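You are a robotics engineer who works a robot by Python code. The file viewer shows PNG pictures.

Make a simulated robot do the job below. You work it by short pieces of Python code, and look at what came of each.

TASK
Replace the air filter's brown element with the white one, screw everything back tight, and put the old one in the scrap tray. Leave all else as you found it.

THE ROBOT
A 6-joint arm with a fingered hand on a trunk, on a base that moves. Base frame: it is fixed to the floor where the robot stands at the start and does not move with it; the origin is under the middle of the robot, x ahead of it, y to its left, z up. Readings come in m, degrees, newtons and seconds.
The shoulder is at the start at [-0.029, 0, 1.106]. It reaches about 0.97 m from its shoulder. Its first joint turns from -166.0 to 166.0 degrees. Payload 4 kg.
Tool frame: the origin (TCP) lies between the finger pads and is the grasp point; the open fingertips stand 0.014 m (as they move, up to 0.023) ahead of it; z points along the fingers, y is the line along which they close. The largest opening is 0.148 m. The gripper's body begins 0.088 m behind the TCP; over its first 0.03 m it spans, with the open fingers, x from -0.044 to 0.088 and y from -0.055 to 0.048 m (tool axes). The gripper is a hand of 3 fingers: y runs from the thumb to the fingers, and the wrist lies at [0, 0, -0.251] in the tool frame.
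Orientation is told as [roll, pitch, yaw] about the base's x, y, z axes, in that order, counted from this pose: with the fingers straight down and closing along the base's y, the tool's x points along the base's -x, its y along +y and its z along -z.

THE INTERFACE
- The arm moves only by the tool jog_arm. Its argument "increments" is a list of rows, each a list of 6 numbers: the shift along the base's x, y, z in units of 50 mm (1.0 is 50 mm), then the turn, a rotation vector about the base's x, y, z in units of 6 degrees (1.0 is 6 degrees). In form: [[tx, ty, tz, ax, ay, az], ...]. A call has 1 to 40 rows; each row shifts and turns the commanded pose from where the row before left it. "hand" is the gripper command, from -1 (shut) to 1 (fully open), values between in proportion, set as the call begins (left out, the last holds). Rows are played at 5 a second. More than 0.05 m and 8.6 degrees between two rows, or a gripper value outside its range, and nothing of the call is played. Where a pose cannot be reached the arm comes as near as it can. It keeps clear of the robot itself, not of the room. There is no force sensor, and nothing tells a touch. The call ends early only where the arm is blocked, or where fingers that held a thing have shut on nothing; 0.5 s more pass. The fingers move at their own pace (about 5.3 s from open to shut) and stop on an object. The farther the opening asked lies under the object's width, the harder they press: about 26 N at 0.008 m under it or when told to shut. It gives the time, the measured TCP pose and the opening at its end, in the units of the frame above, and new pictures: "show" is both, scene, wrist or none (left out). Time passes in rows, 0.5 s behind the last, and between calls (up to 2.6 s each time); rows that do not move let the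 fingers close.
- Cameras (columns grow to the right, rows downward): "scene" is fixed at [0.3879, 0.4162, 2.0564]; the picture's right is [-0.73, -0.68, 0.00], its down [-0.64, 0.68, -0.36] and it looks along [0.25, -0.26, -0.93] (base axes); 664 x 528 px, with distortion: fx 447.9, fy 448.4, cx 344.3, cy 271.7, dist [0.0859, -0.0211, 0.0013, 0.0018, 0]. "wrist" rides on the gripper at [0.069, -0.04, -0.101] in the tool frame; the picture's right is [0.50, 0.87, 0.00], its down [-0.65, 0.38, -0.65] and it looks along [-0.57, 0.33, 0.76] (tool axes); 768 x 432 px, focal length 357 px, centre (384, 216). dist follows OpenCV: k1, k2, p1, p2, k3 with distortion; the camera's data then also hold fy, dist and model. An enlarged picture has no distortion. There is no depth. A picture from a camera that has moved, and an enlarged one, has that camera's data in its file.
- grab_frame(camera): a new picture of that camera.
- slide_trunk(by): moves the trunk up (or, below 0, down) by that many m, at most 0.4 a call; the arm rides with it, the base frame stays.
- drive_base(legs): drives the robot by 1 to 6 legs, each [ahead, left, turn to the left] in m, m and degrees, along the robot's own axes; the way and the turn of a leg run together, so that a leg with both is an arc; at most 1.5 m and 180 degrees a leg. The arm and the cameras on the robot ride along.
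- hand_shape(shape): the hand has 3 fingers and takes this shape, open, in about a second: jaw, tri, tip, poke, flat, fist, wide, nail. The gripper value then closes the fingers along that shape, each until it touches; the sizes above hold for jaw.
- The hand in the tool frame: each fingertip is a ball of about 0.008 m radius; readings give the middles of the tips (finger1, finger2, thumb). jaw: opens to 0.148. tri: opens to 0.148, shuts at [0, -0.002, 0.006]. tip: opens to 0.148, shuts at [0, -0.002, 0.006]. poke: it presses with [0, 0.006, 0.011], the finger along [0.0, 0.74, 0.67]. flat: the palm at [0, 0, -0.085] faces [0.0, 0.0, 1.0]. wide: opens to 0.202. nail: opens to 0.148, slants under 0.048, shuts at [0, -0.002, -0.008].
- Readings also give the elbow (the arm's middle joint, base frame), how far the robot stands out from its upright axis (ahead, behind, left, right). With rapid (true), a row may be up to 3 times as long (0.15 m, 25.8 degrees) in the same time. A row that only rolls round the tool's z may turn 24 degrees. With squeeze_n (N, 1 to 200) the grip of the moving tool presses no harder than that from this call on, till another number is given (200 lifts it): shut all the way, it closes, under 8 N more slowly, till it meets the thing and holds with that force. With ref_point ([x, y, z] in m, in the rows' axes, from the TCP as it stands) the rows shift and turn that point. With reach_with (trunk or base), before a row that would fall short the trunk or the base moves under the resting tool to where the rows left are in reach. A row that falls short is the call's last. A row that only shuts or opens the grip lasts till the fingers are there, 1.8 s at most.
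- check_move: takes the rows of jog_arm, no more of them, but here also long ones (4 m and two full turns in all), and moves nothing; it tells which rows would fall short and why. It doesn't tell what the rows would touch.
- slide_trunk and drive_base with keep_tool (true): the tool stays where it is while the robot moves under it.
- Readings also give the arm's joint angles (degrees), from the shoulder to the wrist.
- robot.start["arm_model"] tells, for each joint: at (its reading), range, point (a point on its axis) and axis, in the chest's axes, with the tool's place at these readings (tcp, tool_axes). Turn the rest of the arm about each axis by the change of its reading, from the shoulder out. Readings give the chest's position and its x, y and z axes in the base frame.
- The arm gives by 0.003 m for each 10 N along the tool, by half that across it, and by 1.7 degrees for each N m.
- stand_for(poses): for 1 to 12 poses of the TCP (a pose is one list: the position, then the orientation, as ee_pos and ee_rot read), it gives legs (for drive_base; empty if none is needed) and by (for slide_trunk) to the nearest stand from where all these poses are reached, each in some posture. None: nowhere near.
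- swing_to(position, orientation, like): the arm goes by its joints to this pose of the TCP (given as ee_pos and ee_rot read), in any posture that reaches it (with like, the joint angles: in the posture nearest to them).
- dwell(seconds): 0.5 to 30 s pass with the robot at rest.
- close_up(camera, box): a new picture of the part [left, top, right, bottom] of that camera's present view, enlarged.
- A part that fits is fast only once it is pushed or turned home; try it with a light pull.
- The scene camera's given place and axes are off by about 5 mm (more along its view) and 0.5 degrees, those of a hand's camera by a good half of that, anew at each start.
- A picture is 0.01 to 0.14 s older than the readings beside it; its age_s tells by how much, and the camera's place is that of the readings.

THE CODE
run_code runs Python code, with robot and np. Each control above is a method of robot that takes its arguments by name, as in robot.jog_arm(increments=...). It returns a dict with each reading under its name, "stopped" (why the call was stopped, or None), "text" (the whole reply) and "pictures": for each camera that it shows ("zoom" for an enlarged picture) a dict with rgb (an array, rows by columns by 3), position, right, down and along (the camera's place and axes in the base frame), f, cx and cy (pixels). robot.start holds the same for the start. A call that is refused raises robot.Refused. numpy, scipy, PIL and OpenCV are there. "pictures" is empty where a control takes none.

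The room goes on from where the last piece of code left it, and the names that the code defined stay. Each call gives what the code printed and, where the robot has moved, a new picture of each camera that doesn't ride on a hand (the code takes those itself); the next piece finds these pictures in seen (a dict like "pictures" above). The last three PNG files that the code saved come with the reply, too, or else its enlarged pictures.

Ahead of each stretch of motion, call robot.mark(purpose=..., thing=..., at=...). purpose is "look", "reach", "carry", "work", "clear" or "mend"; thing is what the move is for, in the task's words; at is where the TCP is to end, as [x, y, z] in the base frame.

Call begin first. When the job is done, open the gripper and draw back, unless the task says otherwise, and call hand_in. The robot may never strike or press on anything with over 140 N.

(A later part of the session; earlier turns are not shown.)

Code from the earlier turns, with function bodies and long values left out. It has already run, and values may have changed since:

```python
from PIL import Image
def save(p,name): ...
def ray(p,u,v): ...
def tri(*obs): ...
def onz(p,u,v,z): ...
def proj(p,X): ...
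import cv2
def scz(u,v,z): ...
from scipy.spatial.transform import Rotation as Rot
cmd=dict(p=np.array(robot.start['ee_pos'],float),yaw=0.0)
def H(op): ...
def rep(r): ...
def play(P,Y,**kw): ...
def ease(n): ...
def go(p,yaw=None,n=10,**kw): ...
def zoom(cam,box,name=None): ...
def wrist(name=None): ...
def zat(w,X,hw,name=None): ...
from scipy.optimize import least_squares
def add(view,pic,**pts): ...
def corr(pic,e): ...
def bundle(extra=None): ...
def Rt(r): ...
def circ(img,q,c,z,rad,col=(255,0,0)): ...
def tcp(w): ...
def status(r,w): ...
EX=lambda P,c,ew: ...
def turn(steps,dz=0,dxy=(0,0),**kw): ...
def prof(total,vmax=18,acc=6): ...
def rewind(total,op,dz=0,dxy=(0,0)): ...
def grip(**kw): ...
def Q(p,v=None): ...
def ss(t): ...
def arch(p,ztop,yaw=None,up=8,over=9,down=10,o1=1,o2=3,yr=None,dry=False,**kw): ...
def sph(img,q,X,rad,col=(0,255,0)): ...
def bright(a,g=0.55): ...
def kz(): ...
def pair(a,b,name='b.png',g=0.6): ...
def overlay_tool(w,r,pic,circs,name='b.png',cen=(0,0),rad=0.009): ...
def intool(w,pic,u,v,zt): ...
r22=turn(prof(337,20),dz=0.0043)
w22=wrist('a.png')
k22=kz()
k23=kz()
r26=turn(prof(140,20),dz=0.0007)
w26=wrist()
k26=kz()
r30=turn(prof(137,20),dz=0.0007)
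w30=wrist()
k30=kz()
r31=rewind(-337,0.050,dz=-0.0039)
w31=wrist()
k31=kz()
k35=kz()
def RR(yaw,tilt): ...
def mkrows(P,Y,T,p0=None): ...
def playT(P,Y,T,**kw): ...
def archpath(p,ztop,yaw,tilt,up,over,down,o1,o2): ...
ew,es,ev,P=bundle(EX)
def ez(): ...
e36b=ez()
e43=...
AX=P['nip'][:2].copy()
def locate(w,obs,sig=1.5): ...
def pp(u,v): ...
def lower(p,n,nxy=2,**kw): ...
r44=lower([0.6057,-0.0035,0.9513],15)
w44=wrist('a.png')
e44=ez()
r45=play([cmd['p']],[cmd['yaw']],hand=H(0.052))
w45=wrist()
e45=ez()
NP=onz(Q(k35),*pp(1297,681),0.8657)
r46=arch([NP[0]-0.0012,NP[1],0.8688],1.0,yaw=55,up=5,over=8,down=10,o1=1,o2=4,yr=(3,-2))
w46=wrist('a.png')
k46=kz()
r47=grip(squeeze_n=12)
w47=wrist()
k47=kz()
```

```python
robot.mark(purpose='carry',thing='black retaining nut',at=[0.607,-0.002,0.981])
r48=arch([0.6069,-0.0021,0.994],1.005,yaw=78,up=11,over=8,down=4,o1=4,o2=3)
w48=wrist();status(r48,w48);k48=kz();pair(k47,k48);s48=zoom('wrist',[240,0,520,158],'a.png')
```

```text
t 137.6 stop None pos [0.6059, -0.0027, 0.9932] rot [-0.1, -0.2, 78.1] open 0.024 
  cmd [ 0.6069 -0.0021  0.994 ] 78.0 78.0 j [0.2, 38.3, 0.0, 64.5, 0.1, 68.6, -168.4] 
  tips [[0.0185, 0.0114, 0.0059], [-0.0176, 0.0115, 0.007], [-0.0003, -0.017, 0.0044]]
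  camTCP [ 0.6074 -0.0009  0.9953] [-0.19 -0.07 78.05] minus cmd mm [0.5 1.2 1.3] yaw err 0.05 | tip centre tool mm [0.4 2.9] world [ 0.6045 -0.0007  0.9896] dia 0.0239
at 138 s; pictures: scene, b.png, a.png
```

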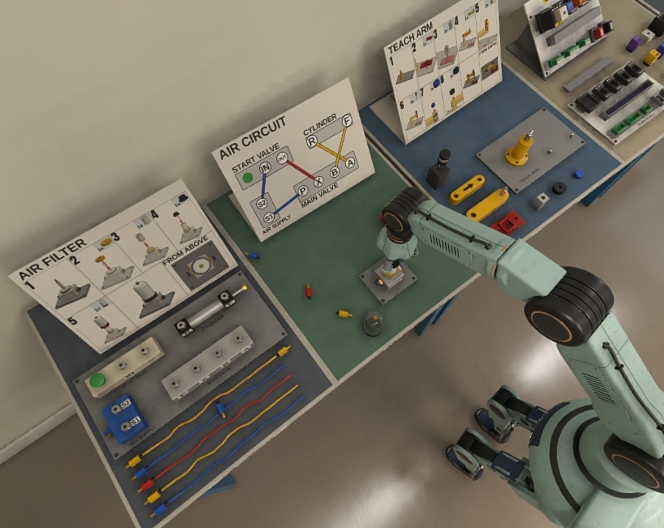

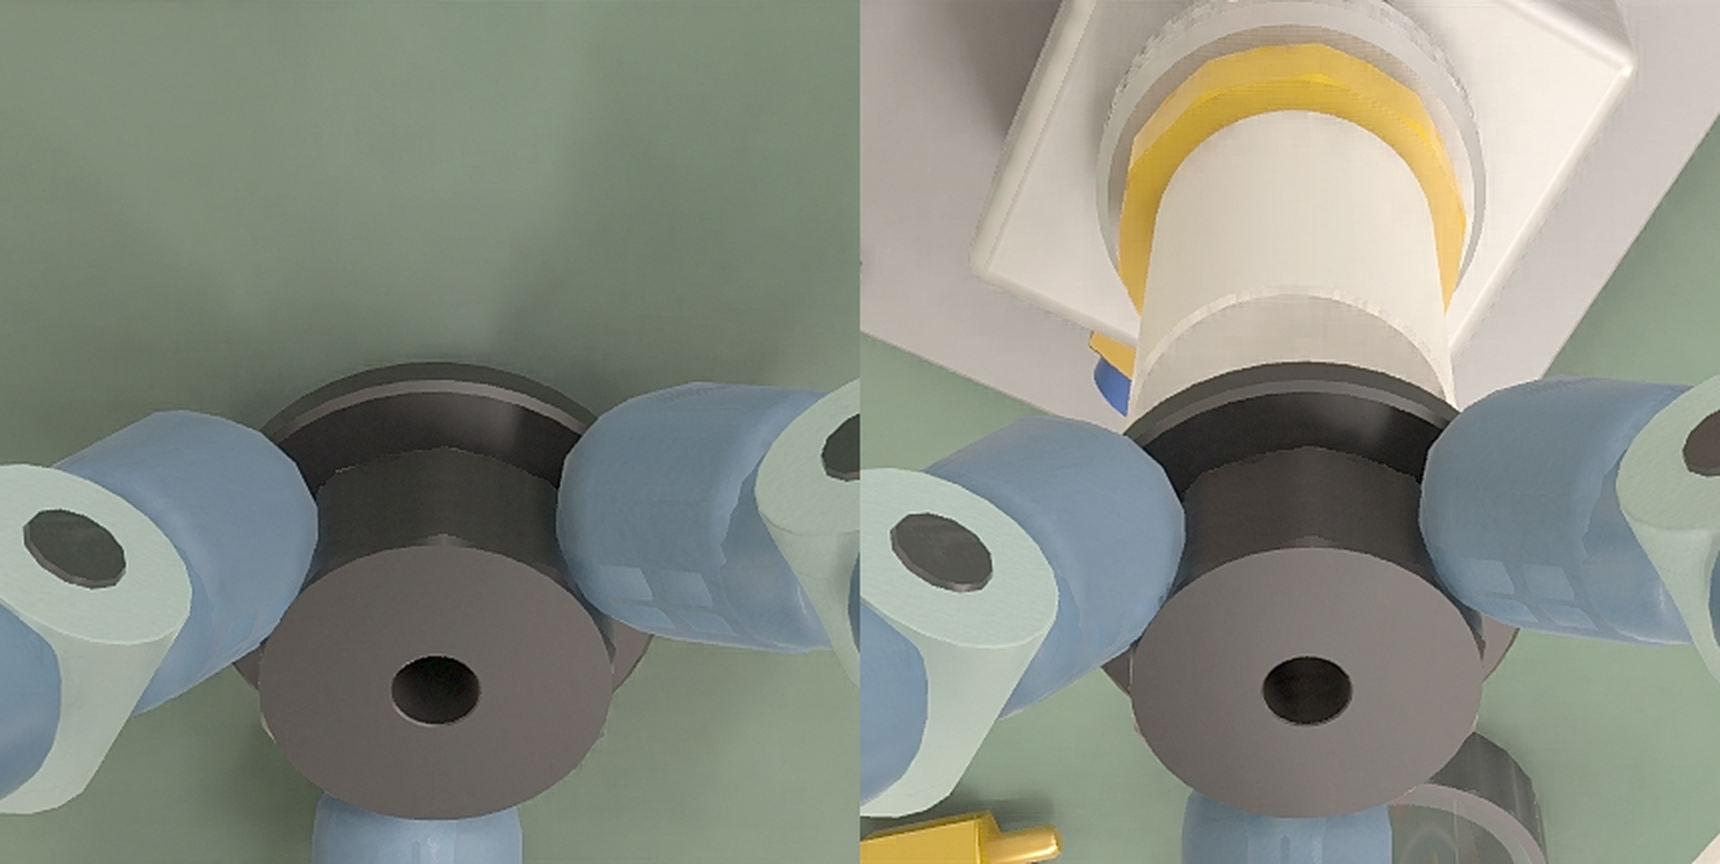

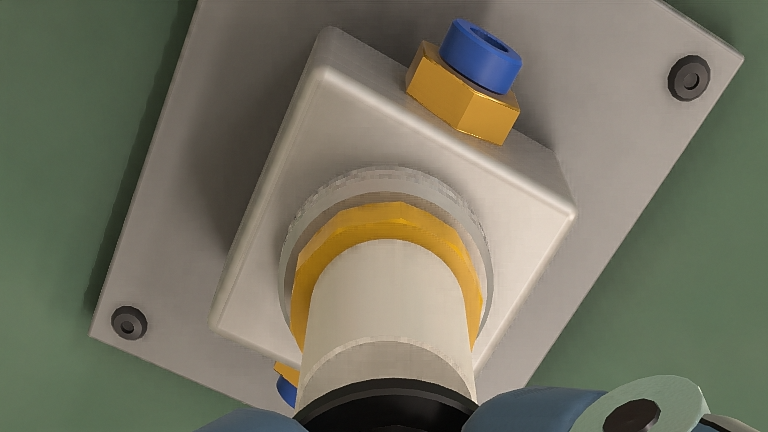

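```python
from scipy.ndimage import map_coordinates, gaussian_filter
def arcs_pts(q,c,arcs):
    az0=np.arctan2(q['position'][1]-c[1],q['position'][0]-c[0]);out=[]
    for dz,rad,a0,a1 in arcs:
        a=az0+np.radians(np.linspace(a0,a1,max(8,int(abs(a1-a0)/4))))
        out.append(np.c_[rad*np.cos(a),rad*np.sin(a),np.full(len(a),dz),-np.sin(a),np.cos(a),np.zeros(len(a))])
    return np.vstack(out)
def fit_arcs(pic,c0,arcs,freez=True,q=None,wins=(6,3,2),show=None):
    q=Q(pic) if q is None else q
    im=gaussian_filter(255*(pic['rgb']/255.)**0.6,(0.8,0.8,0));c=np.array(c0,float)
    for win in wins:
        M=arcs_pts(q,c,arcs);uv=proj(q,c+M[:,:3]);t=proj(q,c+M[:,:3]+1e-4*M[:,3:])-uv;t/=np.linalg.norm(t,axis=1)[:,None];nn=np.c_[-t[:,1],t[:,0]]
        s=np.arange(-win,win+.01,0.1)
        def smp(o): 
            X=uv[:,None,:]+(s[None,:,None]+o)*nn[:,None,:]
            return np.stack([map_coordinates(im[...,ch],[X[...,1]-.5,X[...,0]-.5],order=3,mode='nearest') for ch in range(3)],-1)
        g=np.linalg.norm(smp(.5)-smp(-.5),axis=-1);E=uv+s[g.argmax(1)][:,None]*nn
        f=lambda x:((proj(q,np.r_[x[:2],x[2] if freez else c0[2]]+M[:,:3])-E)*nn).sum(1)
        so=least_squares(f,c,x_scale=0.001,loss='soft_l1',f_scale=0.3);c=np.r_[so.x[:2],so.x[2] if freez else c0[2]]
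    if show is not None:
        for u,v in proj(q,c+M[:,:3]): cv2.circle(show,(int(u),int(v)),0,(255,0,0),-1)
    return c,np.median(abs(so.fun))
NUTA=[(0,0.0135,-40,40),(0,0.0135,115,160),(0,0.0135,200,245),(0,0.0034,0,352)]
BOSS=[(0,0.0215,-85,85)]
ELT=[(0,0.015,-55,55)]
ims=[]
for nm,w,k,r,uv,vb in [('22',w22,k22,r22,(1273,679),(1280,22)),('26',w26,k26,r26,(1276,676),(1282,19)),('30',w30,k30,r30,(1285,663),(1285,6)),('31',w31,k31,r31,(1297,692),(1296,26)),('46',w46,k46,r46,(1270,688),None),('48',w48,k48,r48,(1307,691),None)]:
    p,R=tcp(w);img=bright(k['rgb'])
    c,e=fit_arcs(k,onz(Q(k),*pp(*uv),p[2]-0.003),NUTA,show=img,wins=(3,2,2))
    dz=p[2]-(p[2]+r['ee_pos'][2])/2
    print(nm,'nut in tool',(R.T@(c-p)*1000).round(2),round(e,2),'world',c.round(4))
    if nm!='46':
        b,e2=fit_arcs(k,[*AX,0.9175+dz],[(0.0008,0.015,-60,60)],False,show=img,wins=(9,4,2))
        print('    element foot',b.round(4),round(e2,2),'nut-foot mm',((c-b)*1000).round(2))
    ims.append(img[:,230:530])
Image.fromarray(np.vstack([np.hstack(ims[:3]),np.hstack(ims[3:])])).resize((1350,1296)).save('a.png')
p,R,e=locate(w48,[(s48,P['sNM'],(691,80)),(s48,P['sFP'],(128,325))])
c,_=fit_arcs(k48,onz(Q(k48),*pp(1307,691),tcp(w48)[0][2]-0.003),NUTA,wins=(3,2,2));p0,R0_=tcp(w48);ct=R0_.T@(c-p0);print('nut via screws',(p+R@ct).round(4),AX)
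```

```text
22 nut in tool [ 0.53 -0.27  2.86] 0.21 world [ 0.6058 -0.0031  0.977 ]
    element foot [ 0.6056 -0.0031  0.9181] 0.09 nut-foot mm [ 0.18 -0.04 58.88]
26 nut in tool [0.38 0.02 3.71] 0.2 world [ 0.6071 -0.0028  0.9765]
    element foot [ 0.607  -0.0034  0.9181] 0.1 nut-foot mm [ 0.09  0.61 58.39]
30 nut in tool [1.33 0.32 4.34] 0.3 world [ 0.6056 -0.0006  0.9778]
    element foot [ 0.6056 -0.001   0.9177] 0.09 nut-foot mm [-0.03  0.34 60.01]
31 nut in tool [0.69 1.66 2.26] 0.21 world [ 0.6053 -0.0009  0.9785]
    element foot [ 0.6054 -0.001   0.9175] 0.11 nut-foot mm [-0.08  0.13 60.97]
46 nut in tool [ 0.18 -0.33  2.03] 0.3 world [ 0.5308 -0.1327  0.8661]
48 nut in tool [-0.22  3.13  4.36] 0.3 world [ 0.6044 -0.      0.991 ]
    element foot [ 0.6065 -0.0023  0.9186] 0.1 nut-foot mm [-2.11  2.33 72.41]
  locate [ 0.6068 -0.0011  0.9947] minus cmd [-0.1  1.   0.7] [-0.18 -0.05 78.08] res [-0.8 -0.6  1.5  0.4]
nut via screws [ 0.6038 -0.0003  0.9903] [ 0.60594257 -0.00192538]
at 138 s; pictures: a.png
```

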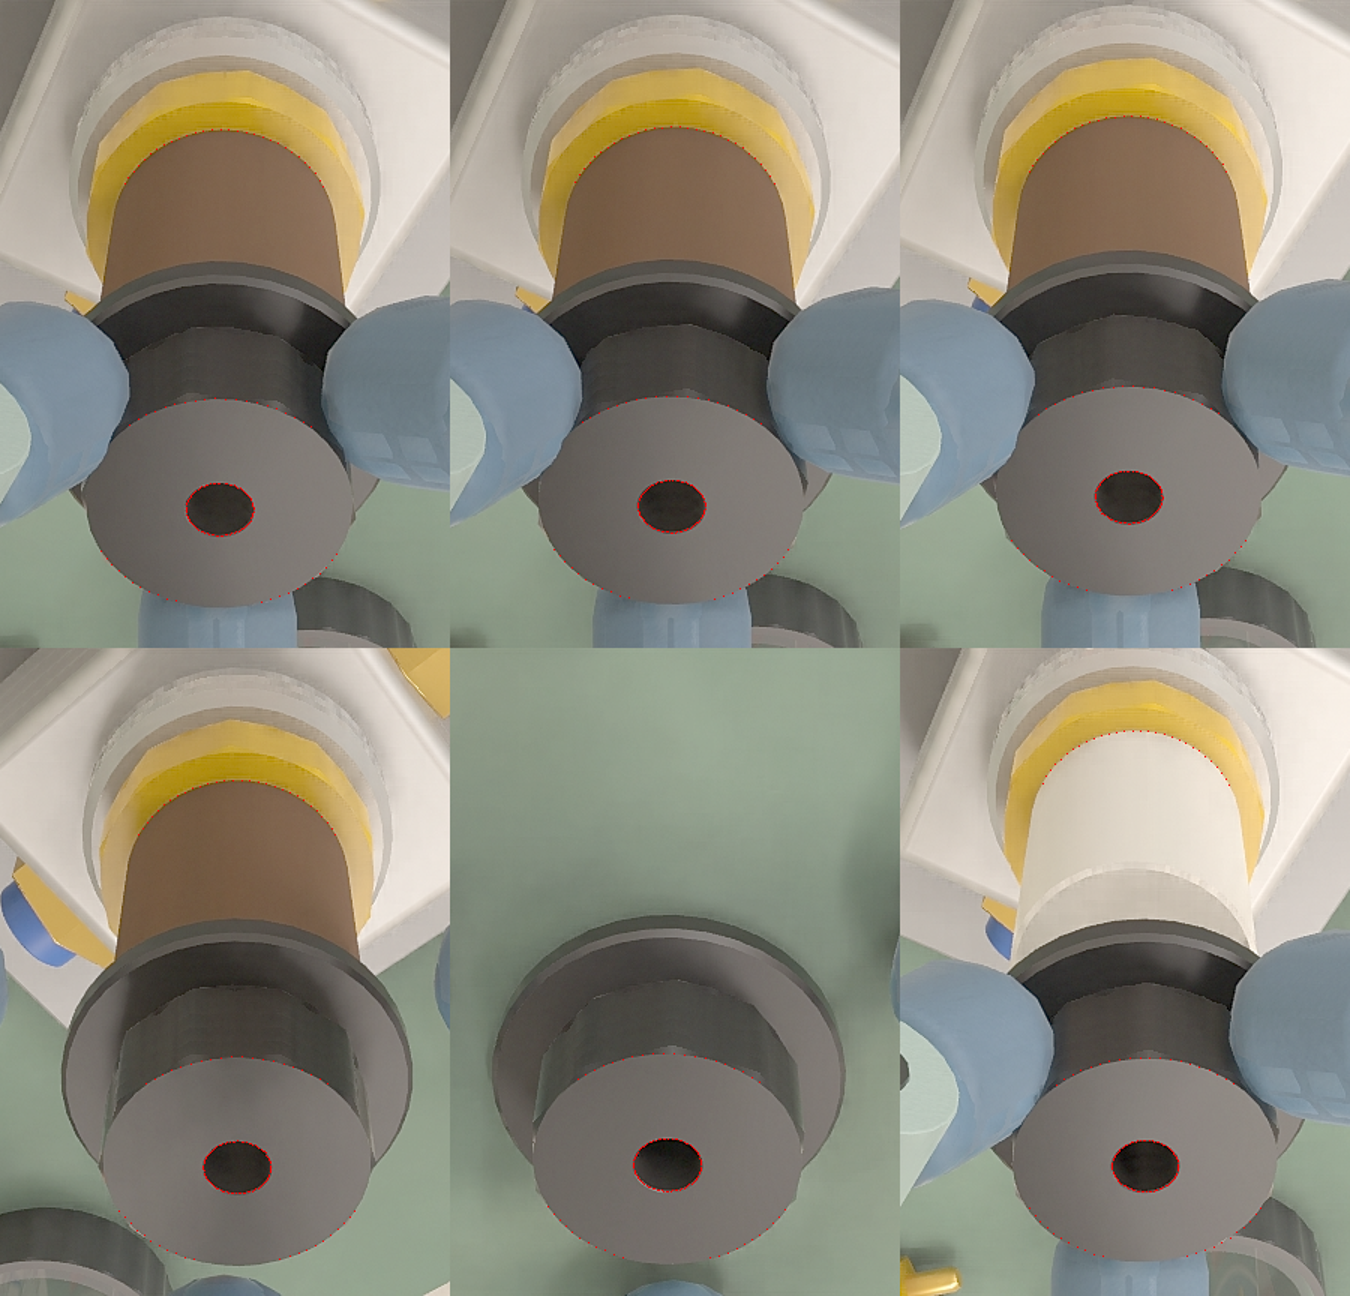

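```python
def nutfit(w,k,r,uv=None):
    p,R=tcp(w);global NT
    c0=p+R@NT if uv is None else onz(Q(k),*pp(*uv),p[2]-0.003)
    c,_=fit_arcs(k,c0,[(0,0.0034,0,352)],False,wins=(12,8,4))
    c,e=fit_arcs(k,c,NUTA,wins=(3,2,2));NT=R.T@(c-p)
    dz=(p[2]-r['ee_pos'][2])/2
    b,e2=fit_arcs(k,[*AX,0.9175+dz],[(0.0008,0.015,-60,60)],False,wins=(9,4,2))
    o=Q(k)['position'];d=c-o;hz=np.linalg.norm(b[:2]-o[:2])/np.linalg.norm(d[:2])
    print('  nut in tool',(NT*1000).round(2),round(e,2),'nut-foot mm',((c-b)*1000).round(2),round(e2,2),'height if coaxial',round((o[2]+d[2]*hz-b[2])*1000,2))
NT=ct
r49=lower([0.6087,-0.0032,0.9855],6)
w49=wrist();status(r49,w49);k49=kz();pair(k48,k49);nutfit(w49,k49,r49)
NT49=NT.copy()
for nm,uv in (('17',(425,689)),('18',(429,689)),('19',(432,689)),('20',(413,703)),('23',(417,702)),('28',(424,674)),('31',(437,692))):
    print(nm,end='');nutfit(globals()['w'+nm],globals()['k'+nm],globals()['r'+nm],uv)
NT=NT49
```

```text
t 139.3 stop None pos [0.6083, -0.0037, 0.9844] rot [0.0, -0.3, 78.1] open 0.0232 
  cmd [ 0.6087 -0.0032  0.9855] 78.0 78.0 j [0.4, 39.3, 0.0, 64.1, 0.3, 68.0, -168.6] 
  tips [[0.0186, 0.0123, 0.0056], [-0.0176, 0.0115, 0.007], [-0.0003, -0.0158, 0.0049]]
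  camTCP [ 0.6078 -0.0034  0.9852] [-0.04 -0.1  78.17] minus cmd mm [-0.9 -0.2 -0.3] yaw err 0.17 | tip centre tool mm [0.7 3.9] world [ 0.6038 -0.0033  0.9793] dia 0.0235
  nut in tool [-1.86  4.75  5.8 ] 0.5 nut-foot mm [-0.56  3.07 61.49] 0.09 height if coaxial 65.24
17  nut in tool [-0.06  1.06  2.99] 0.31 nut-foot mm [-0.33  0.3  56.52] 0.09 height if coaxial 57.06
18  nut in tool [0.08 1.21 3.05] 0.29 nut-foot mm [ 0.14 -0.61 56.76] 0.09 height if coaxial 57.48
19  nut in tool [0.71 1.32 2.46] 0.3 nut-foot mm [-0.19  0.52 57.39] 0.11 height if coaxial 58.07
20  nut in tool [-0.11  0.12  0.96] 0.3 nut-foot mm [-0.41  0.4  57.23] 0.05 height if coaxial 57.93
23  nut in tool [-0.44  0.56  1.77] 0.2 nut-foot mm [-0.66 -0.11 57.58] 0.1 height if coaxial 58.37
28  nut in tool [0.94 0.39 3.42] 0.21 nut-foot mm [-0.15  0.39 59.38] 0.09 height if coaxial 59.87
31  nut in tool [0.69 1.66 2.26] 0.21 nut-foot mm [-0.08  0.13 60.96] 0.11 height if coaxial 61.15
at 139 s; pictures: scene, b.png
```

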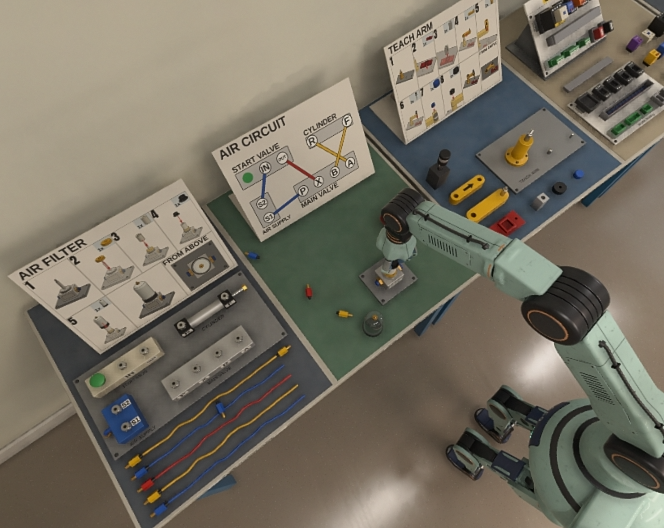

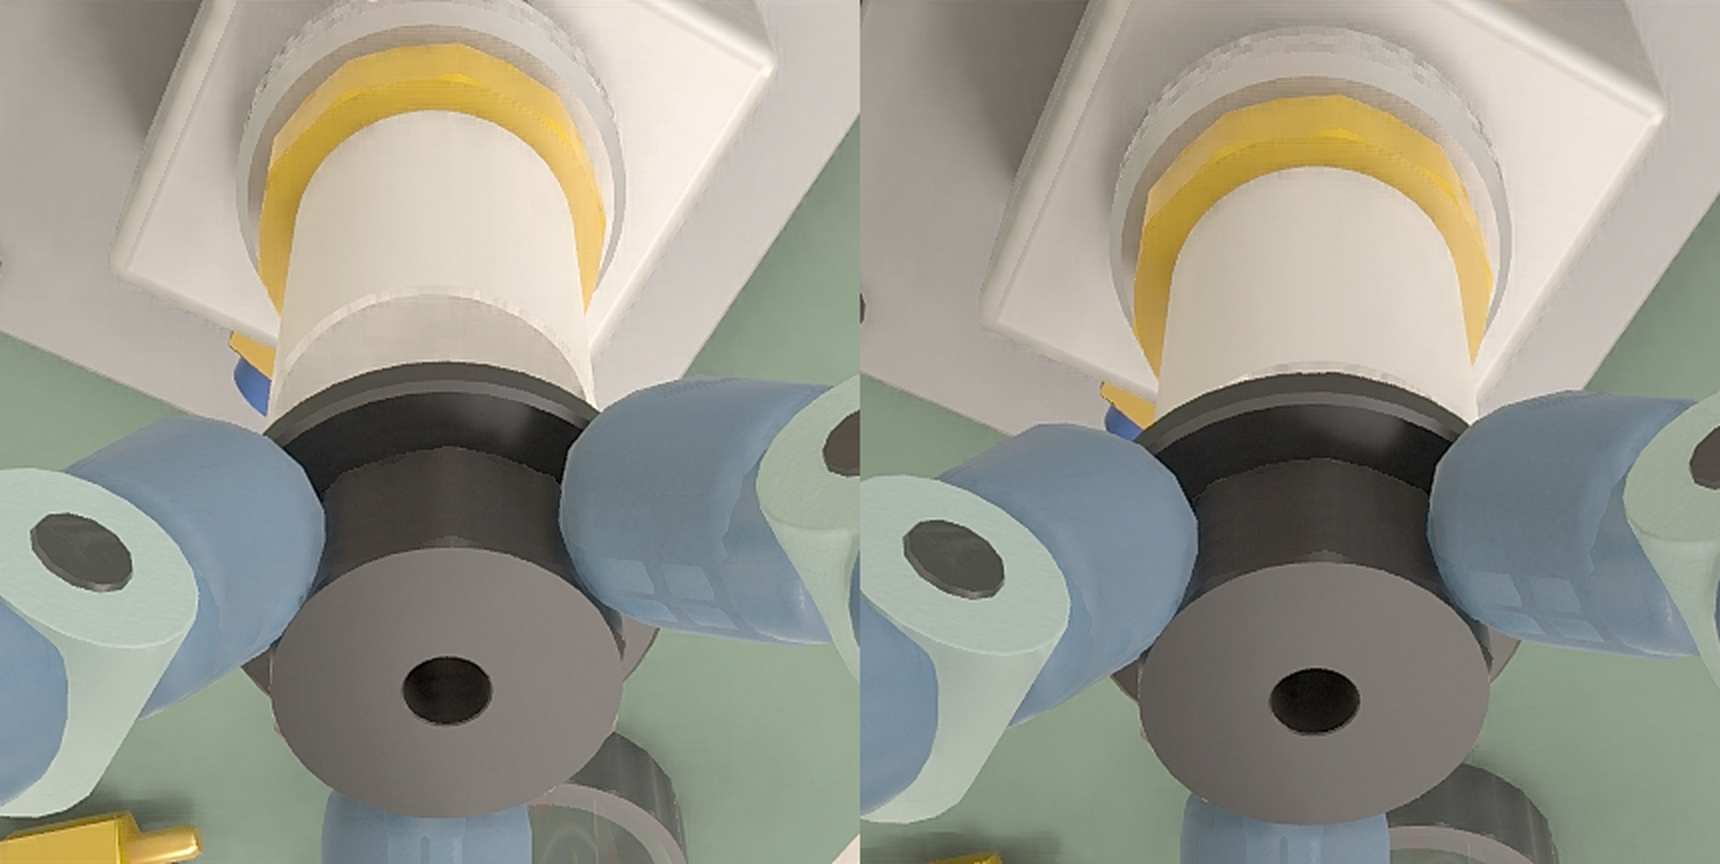

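```python
def edges(im,q,X,T,win):
    uv=proj(q,X);t=proj(q,X+1e-4*T)-uv;t/=np.linalg.norm(t,axis=1)[:,None];nn=np.c_[-t[:,1],t[:,0]]
    s=np.arange(-win,win+.01,0.1)
    def smp(o):
        Z=uv[:,None,:]+(s[None,:,None]+o)*nn[:,None,:]
        return np.stack([map_coordinates(im[...,ch],[Z[...,1]-.5,Z[...,0]-.5],order=3,mode='nearest') for ch in range(3)],-1)
    g=np.linalg.norm(smp(.5)-smp(-.5),axis=-1);return uv+s[g.argmax(1)][:,None]*nn,nn
def fit5(pic,c0,arcs,wins=(4,3,2,2),show=None,t0=(0,0)):
    q=Q(pic);im=gaussian_filter(255*(pic['rgb']/255.)**0.6,(0.8,0.8,0));x=np.r_[c0,t0];M=arcs_pts(q,c0,arcs)
    W=lambda x:x[:3]+Rot.from_rotvec([-x[4],x[3],0]).apply(M[:,:3])
    for win in wins:
        E,nn=edges(im,q,W(x),M[:,3:],win)
        so=least_squares(lambda x:((proj(q,W(x))-E)*nn).sum(1),x,x_scale=[.001]*3+[.02]*2,loss='soft_l1',f_scale=0.3);x=so.x
    if show is not None:
        for u,v in proj(q,W(x)): cv2.circle(show,(int(u),int(v)),0,(255,0,0),-1)
    return x,np.median(abs(so.fun))
NUTB=[(0,0.0135,-40,40),(0,0.0135,88,160),(0,0.0135,200,272),(0,0.0034,0,352),(-0.016,0.019,-35,35)]
ims=[]
for nm,uv in (('26',(416,676)),('30',(425,663)),('34',(436,674)),('47',(436,690)),('48',(447,691)),('49',(454,701))):
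    w,k=globals()['w'+nm],globals()['k'+nm];p,R=tcp(w);img=bright(k['rgb'])
    x,e=fit5(k,onz(Q(k),*pp(*uv),p[2]-0.003),NUTB,show=img);ims.append(img[130:,230:530])
    print(nm,'tool',(R.T@(x[:3]-p)*1000).round(2),'lean x,y deg',np.degrees(x[3:]).round(1),round(e,2),'bottom',(x[:3]-0.016*np.r_[x[3:],1]).round(4))
Image.fromarray(np.vstack([np.hstack(ims[:3]),np.hstack(ims[3:])])).resize((1620,1087)).save('a.png')
k2=zoom('scene',[362,240,422,290]);Image.fromarray(bright(k2['rgb'],0.7)).save('c.png')
```

```text
26 tool [ 0.78 -0.22  3.14] lean x,y deg [0.1 0.8] 0.28 bottom [ 0.6072 -0.0035  0.9611]
30 tool [1.82 0.05 3.64] lean x,y deg [-0.1  0.8] 0.31 bottom [ 0.6058 -0.0014  0.9625]
34 tool [1.71 1.13 3.14] lean x,y deg [2.1 0.4] 0.29 bottom [ 0.5317 -0.1324  0.852 ]
47 tool [0.67 1.59 2.5 ] lean x,y deg [0.1 1. ] 0.3 bottom [ 0.5291 -0.1314  0.8517]
48 tool [1.06 2.38 2.53] lean x,y deg [-1.9  1.3] 0.2 bottom [ 0.6054 -0.0018  0.9768]
49 tool [0.42 3.41 2.58] lean x,y deg [-2.7  2.3] 0.2 bottom [ 0.6051 -0.0038  0.9666]
at 139 s; pictures: a.png, c.png
```

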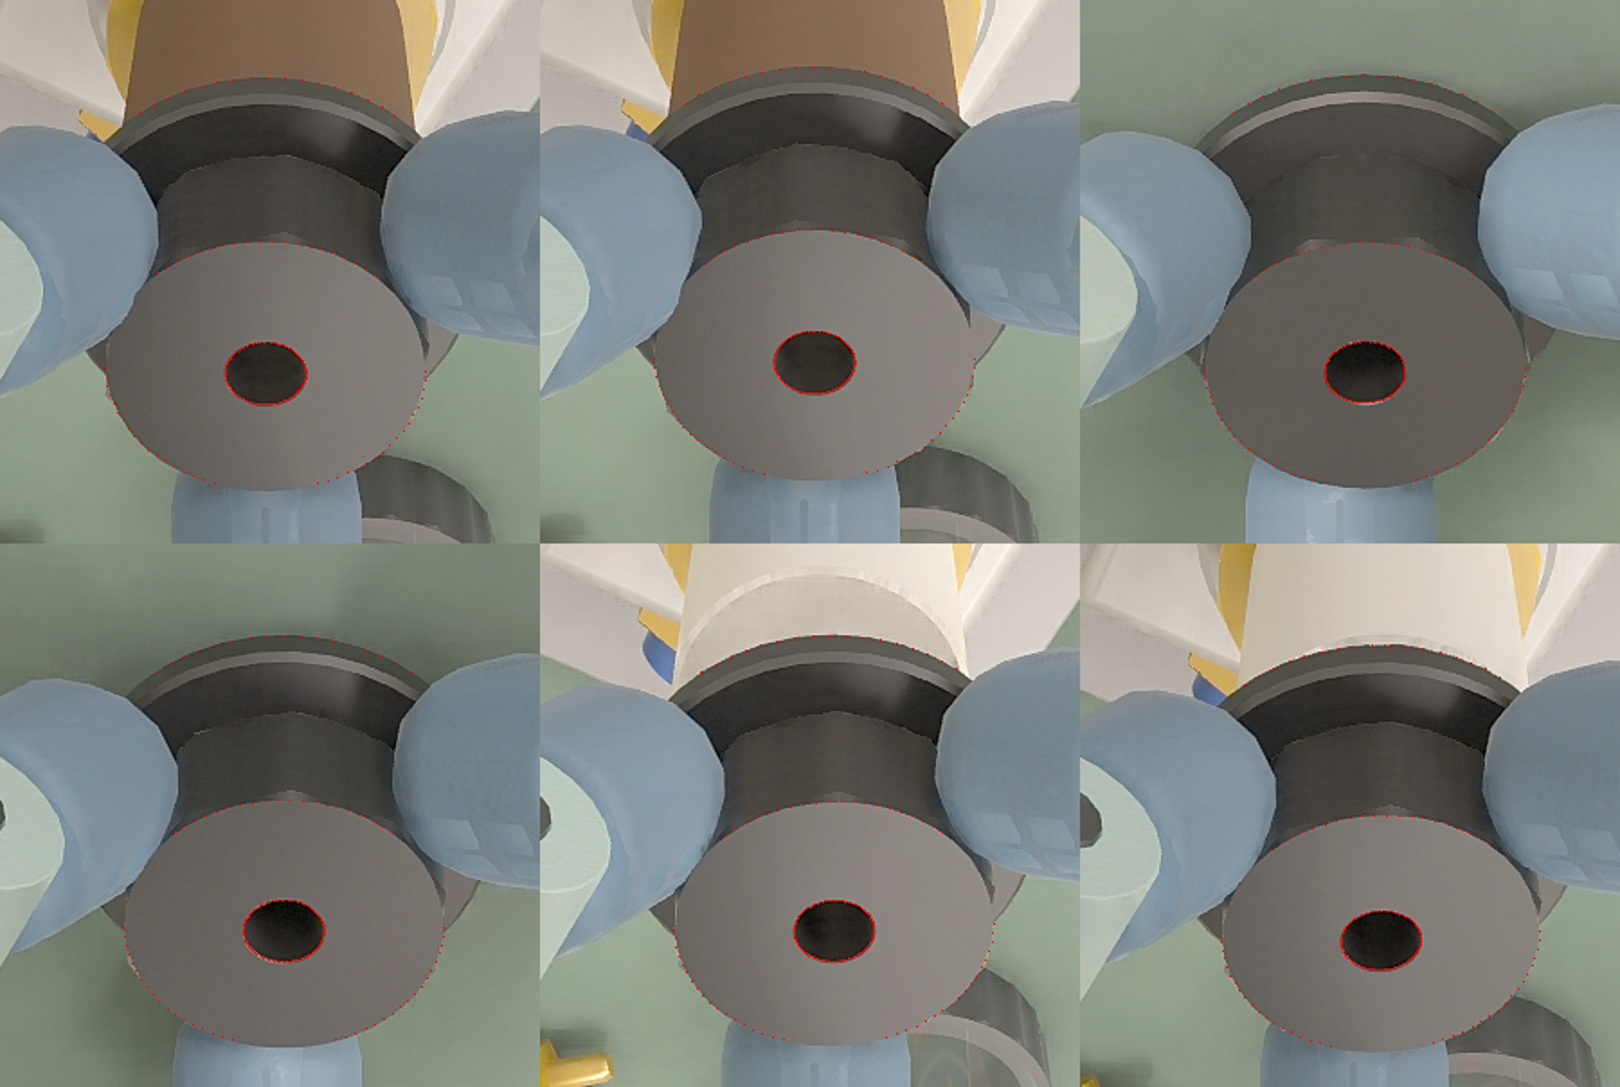

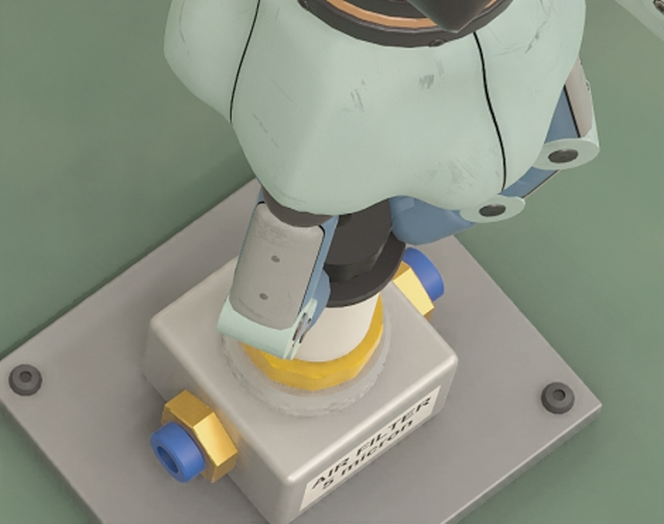

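```python
AXC=np.array([0.6052,-0.0019])
def rot2(a): a=np.radians(a);return np.array([[np.cos(a),-np.sin(a)],[np.sin(a),np.cos(a)]])
def screw(steps,Z,keep=1.0,**kw):
    s=np.cumsum(steps);o=cmd['p'][:2]-AXC;l=s/s[-1]
    xy=np.array([AXC+rot2(a)@o*(1+(keep-1)*li) for a,li in zip(s,l)])
    return play(np.c_[xy,Z],cmd['yaw']+s,**kw)
robot.mark(purpose='work',thing='black retaining nut',at=[AX[0],AX[1],0.979])
st=[0,0,-2,-5]+[-8.4]*15+[-4]
Z=np.r_[0.9835,0.9818,0.9805,np.linspace(0.980,0.9794,len(st)-3)]
r50=screw(st,Z,keep=0.5)
w50=wrist();status(r50,w50);k50=kz();pair(k49,k50)
def nut5(w,k,r):
    nutfit(w,k,r);p,R=tcp(w);c=p+R@NT;u,v=proj(Q(k),c)
    x,e=fit5(k,onz(Q(k),u,v,p[2]-0.003),NUTB);print('  tool',(R.T@(x[:3]-p)*1000).round(2),'lean x,y deg',np.degrees(x[3:]).round(1),round(e,2))
nut5(w50,k50,r50)
```

```text
t 143.7 stop None pos [0.6017, -0.0044, 0.9807] rot [0.4, -0.2, -59.0] open 0.024 
  cmd [ 0.6035 -0.0026  0.9794] -59.0 -59.0 j [0.5, 38.3, 0.0, 66.8, 0.2, 66.0, -31.6] 
  tips [[0.0206, 0.01, 0.0062], [-0.0172, 0.0105, 0.0062], [-0.0004, -0.0175, 0.0055]]
  camTCP [ 0.6042 -0.0038  0.9814] [  0.44  -0.03 -59.07] minus cmd mm [ 0.7 -1.2  2. ] yaw err -0.07 | tip centre tool mm [1.6 2.7] world [ 0.6058 -0.001   0.9755] dia 0.0247
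  nut in tool [0.38 2.56 3.98] 0.25 nut-foot mm [ 0.9  -0.01 59.6 ] 0.1 height if coaxial 60.58
  tool [1.06 2.17 3.04] lean x,y deg [ 0.8 -0.7] 0.3
at 144 s; pictures: scene, b.png
```

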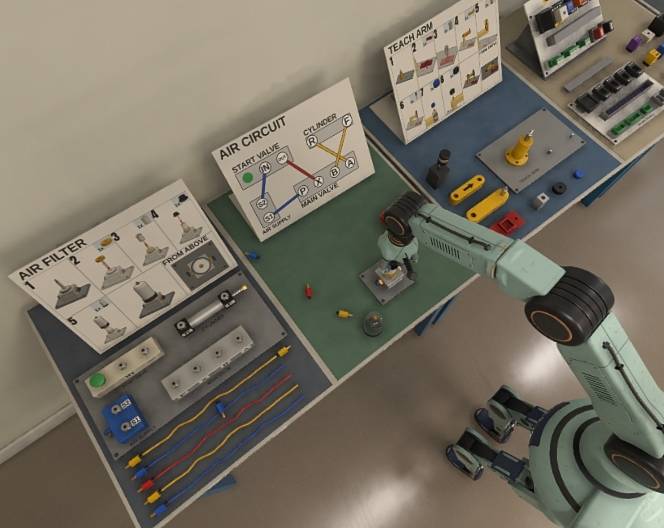

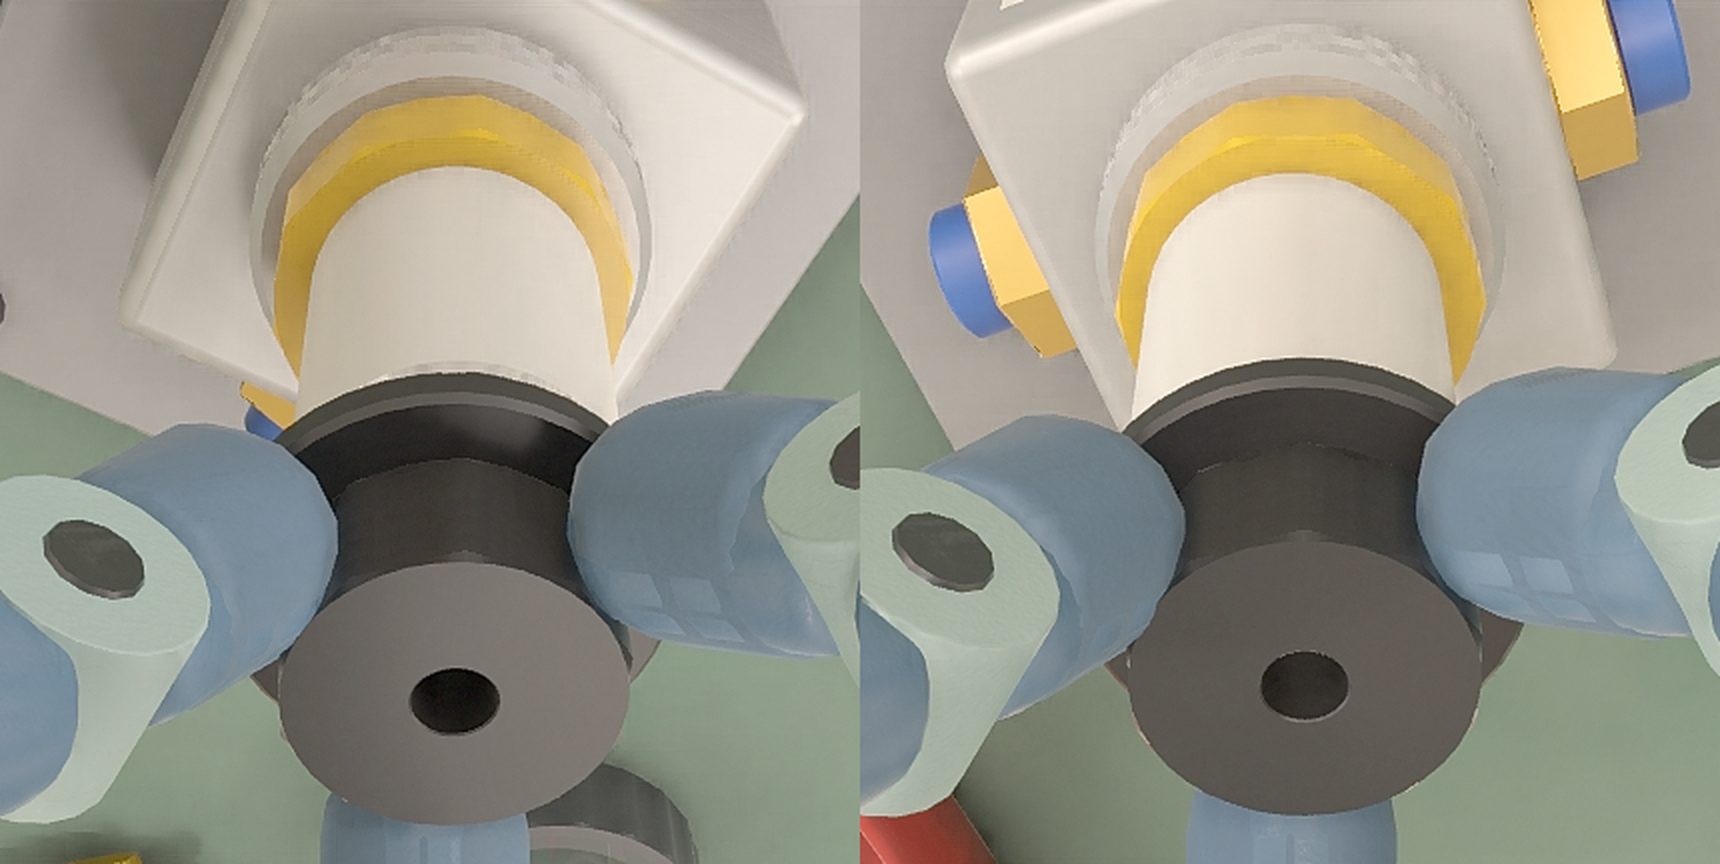

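```python
st=prof(-200,18)
r51=screw(st,np.linspace(0.9794,0.9788,len(st)),keep=0.5)
w51=wrist();status(r51,w51);k51=kz();nut5(w51,k51,r51)
robot.mark(purpose='reach',thing='black retaining nut',at=[AX[0],AX[1],0.979])
r52=rewind(338,0.050,dz=0.9785-cmd['p'][2],dxy=AXC-cmd['p'][:2])
w52=wrist();status(r52,w52);k52=kz();NT=np.array([0,0,0.002]);nut5(w52,k52,r52);pair(k51,k52)
```

```text
t 146.9 stop None pos [0.6064, -0.002, 0.9804] rot [0.2, -0.1, 101.2] open 0.0248 
  cmd [ 0.6061 -0.0019  0.9788] -259.0 101.0 j [0.2, 39.2, 0.0, 65.0, 0.1, 67.4, 168.5] 
  tips [[0.02, 0.009, 0.0057], [-0.0172, 0.0105, 0.0062], [-0.0004, -0.0175, 0.0055]]
  camTCP [ 0.6062 -0.0013  0.9815] [  0.12   0.01 101.29] minus cmd mm [0.  0.6 2.7] yaw err 0.29 | tip centre tool mm [1.1 2.4] world [ 0.604  -0.0029  0.9757] dia 0.024
  nut in tool [0.61 1.66 3.62] 0.3 nut-foot mm [ 0.01  0.99 59.83] 0.08 height if coaxial 60.75
  tool [1.22 1.31 2.73] lean x,y deg [-0.6  0.6] 0.2
t 151.9 stop None pos [0.6057, -0.0023, 0.9803] rot [0.1, 0.1, 79.4] open 0.0521 
  cmd [ 0.6052 -0.0019  0.9785] 79.0 79.0 j [0.3, 39.1, 0.0, 65.5, -0.1, 67.1, -169.5] 
  tips [[0.0286, 0.0155, 0.0052], [-0.0288, 0.017, 0.006], [0.0002, -0.0331, 0.0067]]
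  camTCP [ 0.6052 -0.0013  0.9799] [ 0.08  0.19 79.28] minus cmd mm [0.  0.6 1.4] yaw err 0.28 | tip centre tool mm [-0.5 -0.1] world [ 0.6054 -0.0008  0.974 ] dia 0.0501
  nut in tool [-0.16  0.41  2.28] 0.3 nut-foot mm [ 0.19  0.84 60.34] 0.1 height if coaxial 61.25
  tool [0.44 0.08 1.45] lean x,y deg [-0.4  0.8] 0.2
at 152 s; pictures: scene, b.png
```

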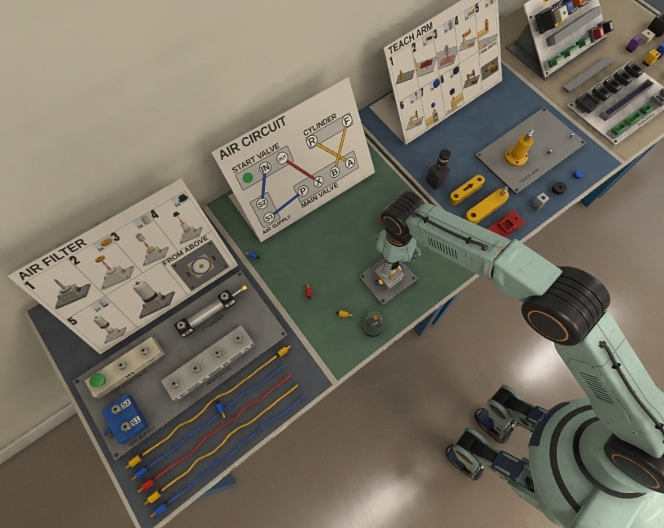

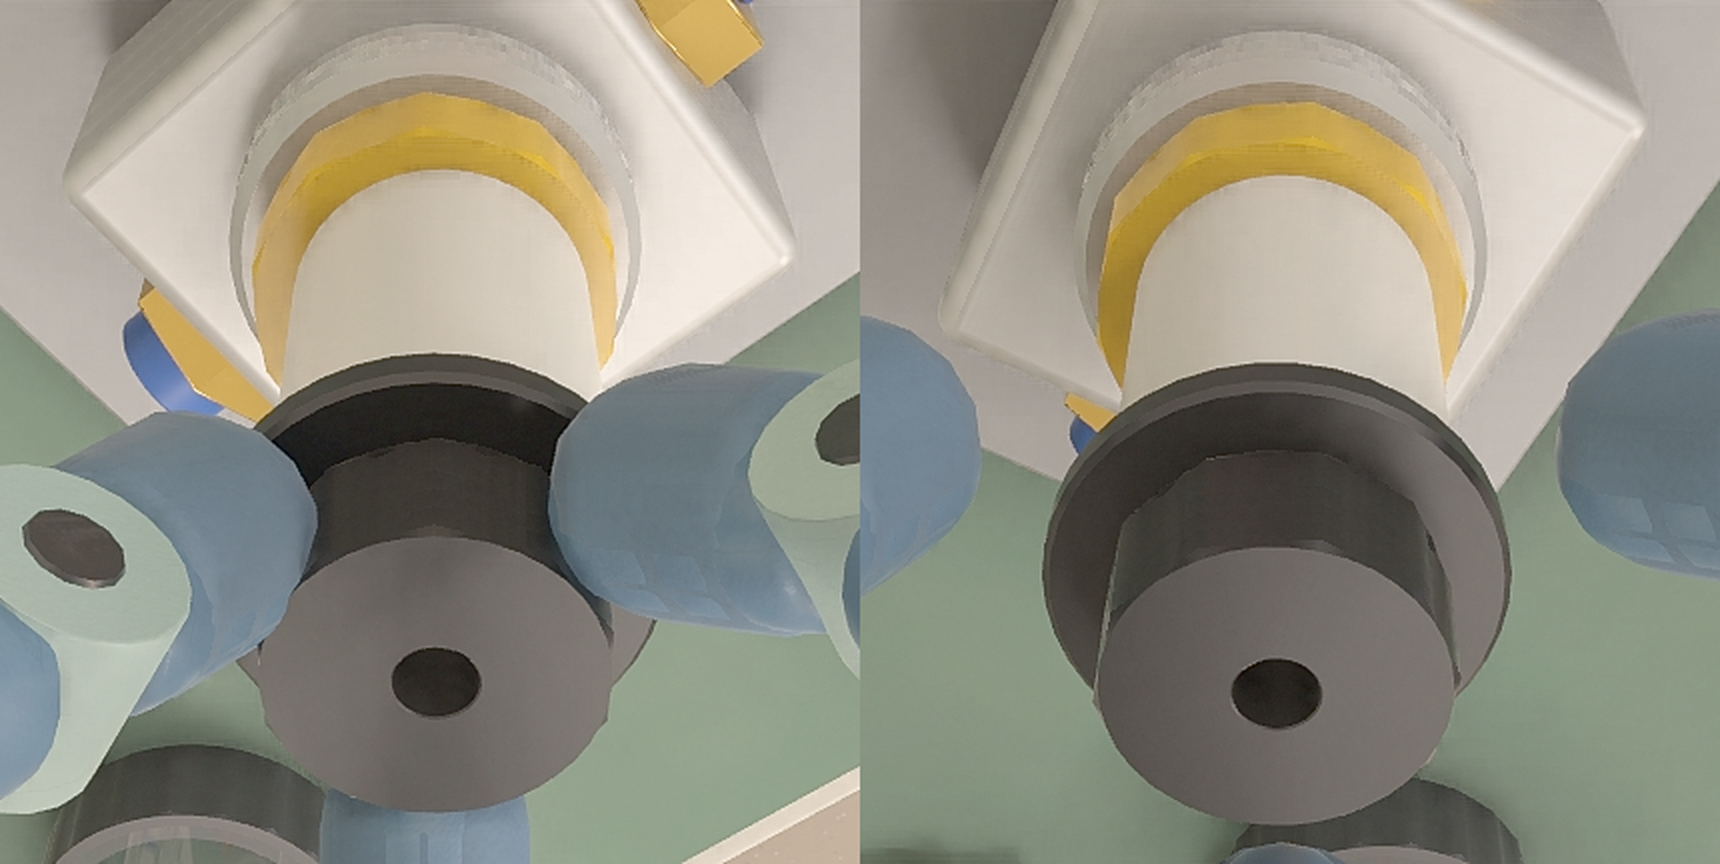

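```python
def ringfit(w,k,r):
    p,R=tcp(w);q=Q(k);a=k['rgb'].astype(float);ch=((a[...,0]+a[...,1])/2-a[...,2])/(a.sum(2)/3+10)
    pic=dict(k);pic['rgb']=np.repeat((255*np.clip((ch-0.25)/0.4,0,1)**(1/0.6))[...,None],3,2)
    dz=(p[2]-r['ee_pos'][2])/2
    return fit_arcs(pic,[*AX,0.9085+dz],[(0,0.0183,-60,60)],False,wins=(14,6,4))
def height(nm,uv=None):
    w,k,r=[globals()[c+nm] for c in 'wkr'];p,R=tcp(w)
    c0=p+R@np.array([0.0005,0.001,0.0025]) if uv is None else onz(Q(k),*pp(*uv),p[2]-0.003)
    c,_=fit_arcs(k,c0,[(0,0.0034,0,352)],False,wins=(12,8,4,2))
    b,e=ringfit(w,k,r);o=Q(k)['position'];d=c-o;hz=np.linalg.norm(b[:2]-o[:2])/np.linalg.norm(d[:2])
    print(nm,'nut top over ring foot',round((o[2]+d[2]*hz-b[2])*1000,2),round(e,2),b.round(4))
for nm in '17 18 19 20 21 22 23 24 25 26 28 29 30 31 32 33 49 50 51 52'.split(): height(nm)
```

```text
17 nut top over ring foot 66.82 0.46 [ 0.6076 -0.0027  0.9093]
18 nut top over ring foot 67.07 0.45 [ 0.606  -0.0014  0.9091]
19 nut top over ring foot 67.83 0.65 [ 0.6045 -0.0025  0.9081]
20 nut top over ring foot 67.69 0.44 [ 0.606  -0.0024  0.9084]
21 nut top over ring foot 67.35 0.4 [ 0.6053 -0.0038  0.9091]
22 nut top over ring foot 68.45 0.25 [ 0.6058 -0.0037  0.9091]
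23 nut top over ring foot 67.97 0.55 [ 0.6068 -0.0024  0.9083]
24 nut top over ring foot 68.55 0.46 [ 0.6058 -0.003   0.9085]
25 nut top over ring foot 68.54 0.45 [ 0.6055 -0.0019  0.9102]
26 nut top over ring foot 68.72 0.37 [ 0.6071 -0.004   0.9091]
28 nut top over ring foot 69.67 0.41 [ 0.6061 -0.0028  0.9087]
29 nut top over ring foot 70.15 0.39 [ 0.6065 -0.001   0.9091]
30 nut top over ring foot 70.18 0.41 [ 0.6058 -0.0016  0.9087]
31 nut top over ring foot 70.97 0.37 [ 0.6059 -0.0015  0.9085]
32 nut top over ring foot 70.32 0.4 [ 0.6064 -0.0019  0.9094]
33 nut top over ring foot 73.41 0.31 [ 0.6049 -0.0015  0.9084]
49 nut top over ring foot 74.33 0.45 [ 0.6045 -0.0037  0.9089]
50 nut top over ring foot 70.27 0.4 [ 0.6051 -0.0013  0.9089]
51 nut top over ring foot 70.16 0.52 [ 0.6053 -0.0031  0.909 ]
52 nut top over ring foot 70.38 0.5 [ 0.6051 -0.0019  0.9083]
at 152 s; pictures: none, as the robot has not moved
```

```python
r53=grip()
w53=wrist();status(r53,w53);k53=kz();height('53')
robot.mark(purpose='work',thing='black retaining nut',at=[AX[0],AX[1],0.978])
r54=turn(prof(-338,20),dz=-0.001)
w54=wrist();status(r54,w54);k54=kz();height('54');pair(k53,k54,'a.png')
robot.mark(purpose='reach',thing='black retaining nut',at=[AX[0],AX[1],0.978])
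r55=rewind(338,0.050)
w55=wrist();status(r55,w55);k55=kz();height('55');pair(k52,k55)
```

```text
t 154.2 stop None pos [0.6055, -0.0035, 0.9803] rot [0.2, 0.2, 78.9] open 0.0247 
  cmd [ 0.6052 -0.0019  0.9785] 79.0 79.0 j [0.3, 39.1, 0.0, 65.3, 0.0, 67.3, -169.3] 
  tips [[0.0178, 0.0103, 0.0061], [-0.0179, 0.0092, 0.0059], [-0.0004, -0.0195, 0.0064]]
  camTCP [ 0.6051 -0.0025  0.9818] [ 0.14  0.15 79.06] minus cmd mm [-0.1 -0.6  3.3] yaw err 0.06 | tip centre tool mm [0.2 0.6] world [ 0.6045 -0.0026  0.9757] dia 0.0242
53 nut top over ring foot 70.08 0.35 [ 0.605  -0.0029  0.9093]
t 158.7 stop None pos [0.6047, -0.0027, 0.9782] rot [-0.2, -0.1, 101.3] open 0.0254 
  cmd [ 0.6052 -0.0019  0.9775] -259.0 101.0 j [0.3, 38.7, 0.0, 66.2, 0.2, 66.3, 168.3] 
  tips [[0.0186, 0.0091, 0.0048], [-0.0167, 0.0106, 0.0053], [-0.0004, -0.0195, 0.0064]]
  camTCP [ 0.6067 -0.0014  0.9798] [ -0.37  -0.07 101.37] minus cmd mm [1.5 0.5 2.3] yaw err 0.37 | tip centre tool mm [0.6 0.5] world [ 0.6064 -0.002   0.9743] dia 0.024
54 nut top over ring foot 68.63 0.45 [ 0.6077 -0.0023  0.9093]
t 163.6 stop None pos [0.6047, -0.0027, 0.9787] rot [-0.1, -0.1, 79.7] open 0.0505 
  cmd [ 0.6052 -0.0019  0.9775] 79.0 79.0 j [0.3, 38.8, 0.0, 66.1, 0.2, 66.4, -170.1] 
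  tips [[0.0291, 0.0166, 0.0059], [-0.0283, 0.0169, 0.0055], [0.0001, -0.0327, 0.0064]]
  camTCP [ 0.6049 -0.002   0.9802] [-0.15 -0.14 79.61] minus cmd mm [-0.3 -0.1  2.7] yaw err 0.61 | tip centre tool mm [0.3 0.4] world [ 0.6045 -0.0023  0.9742] dia 0.0501
55 nut top over ring foot 69.59 0.5 [ 0.6053 -0.0026  0.9092]
at 164 s; pictures: scene, a.png, b.png
```

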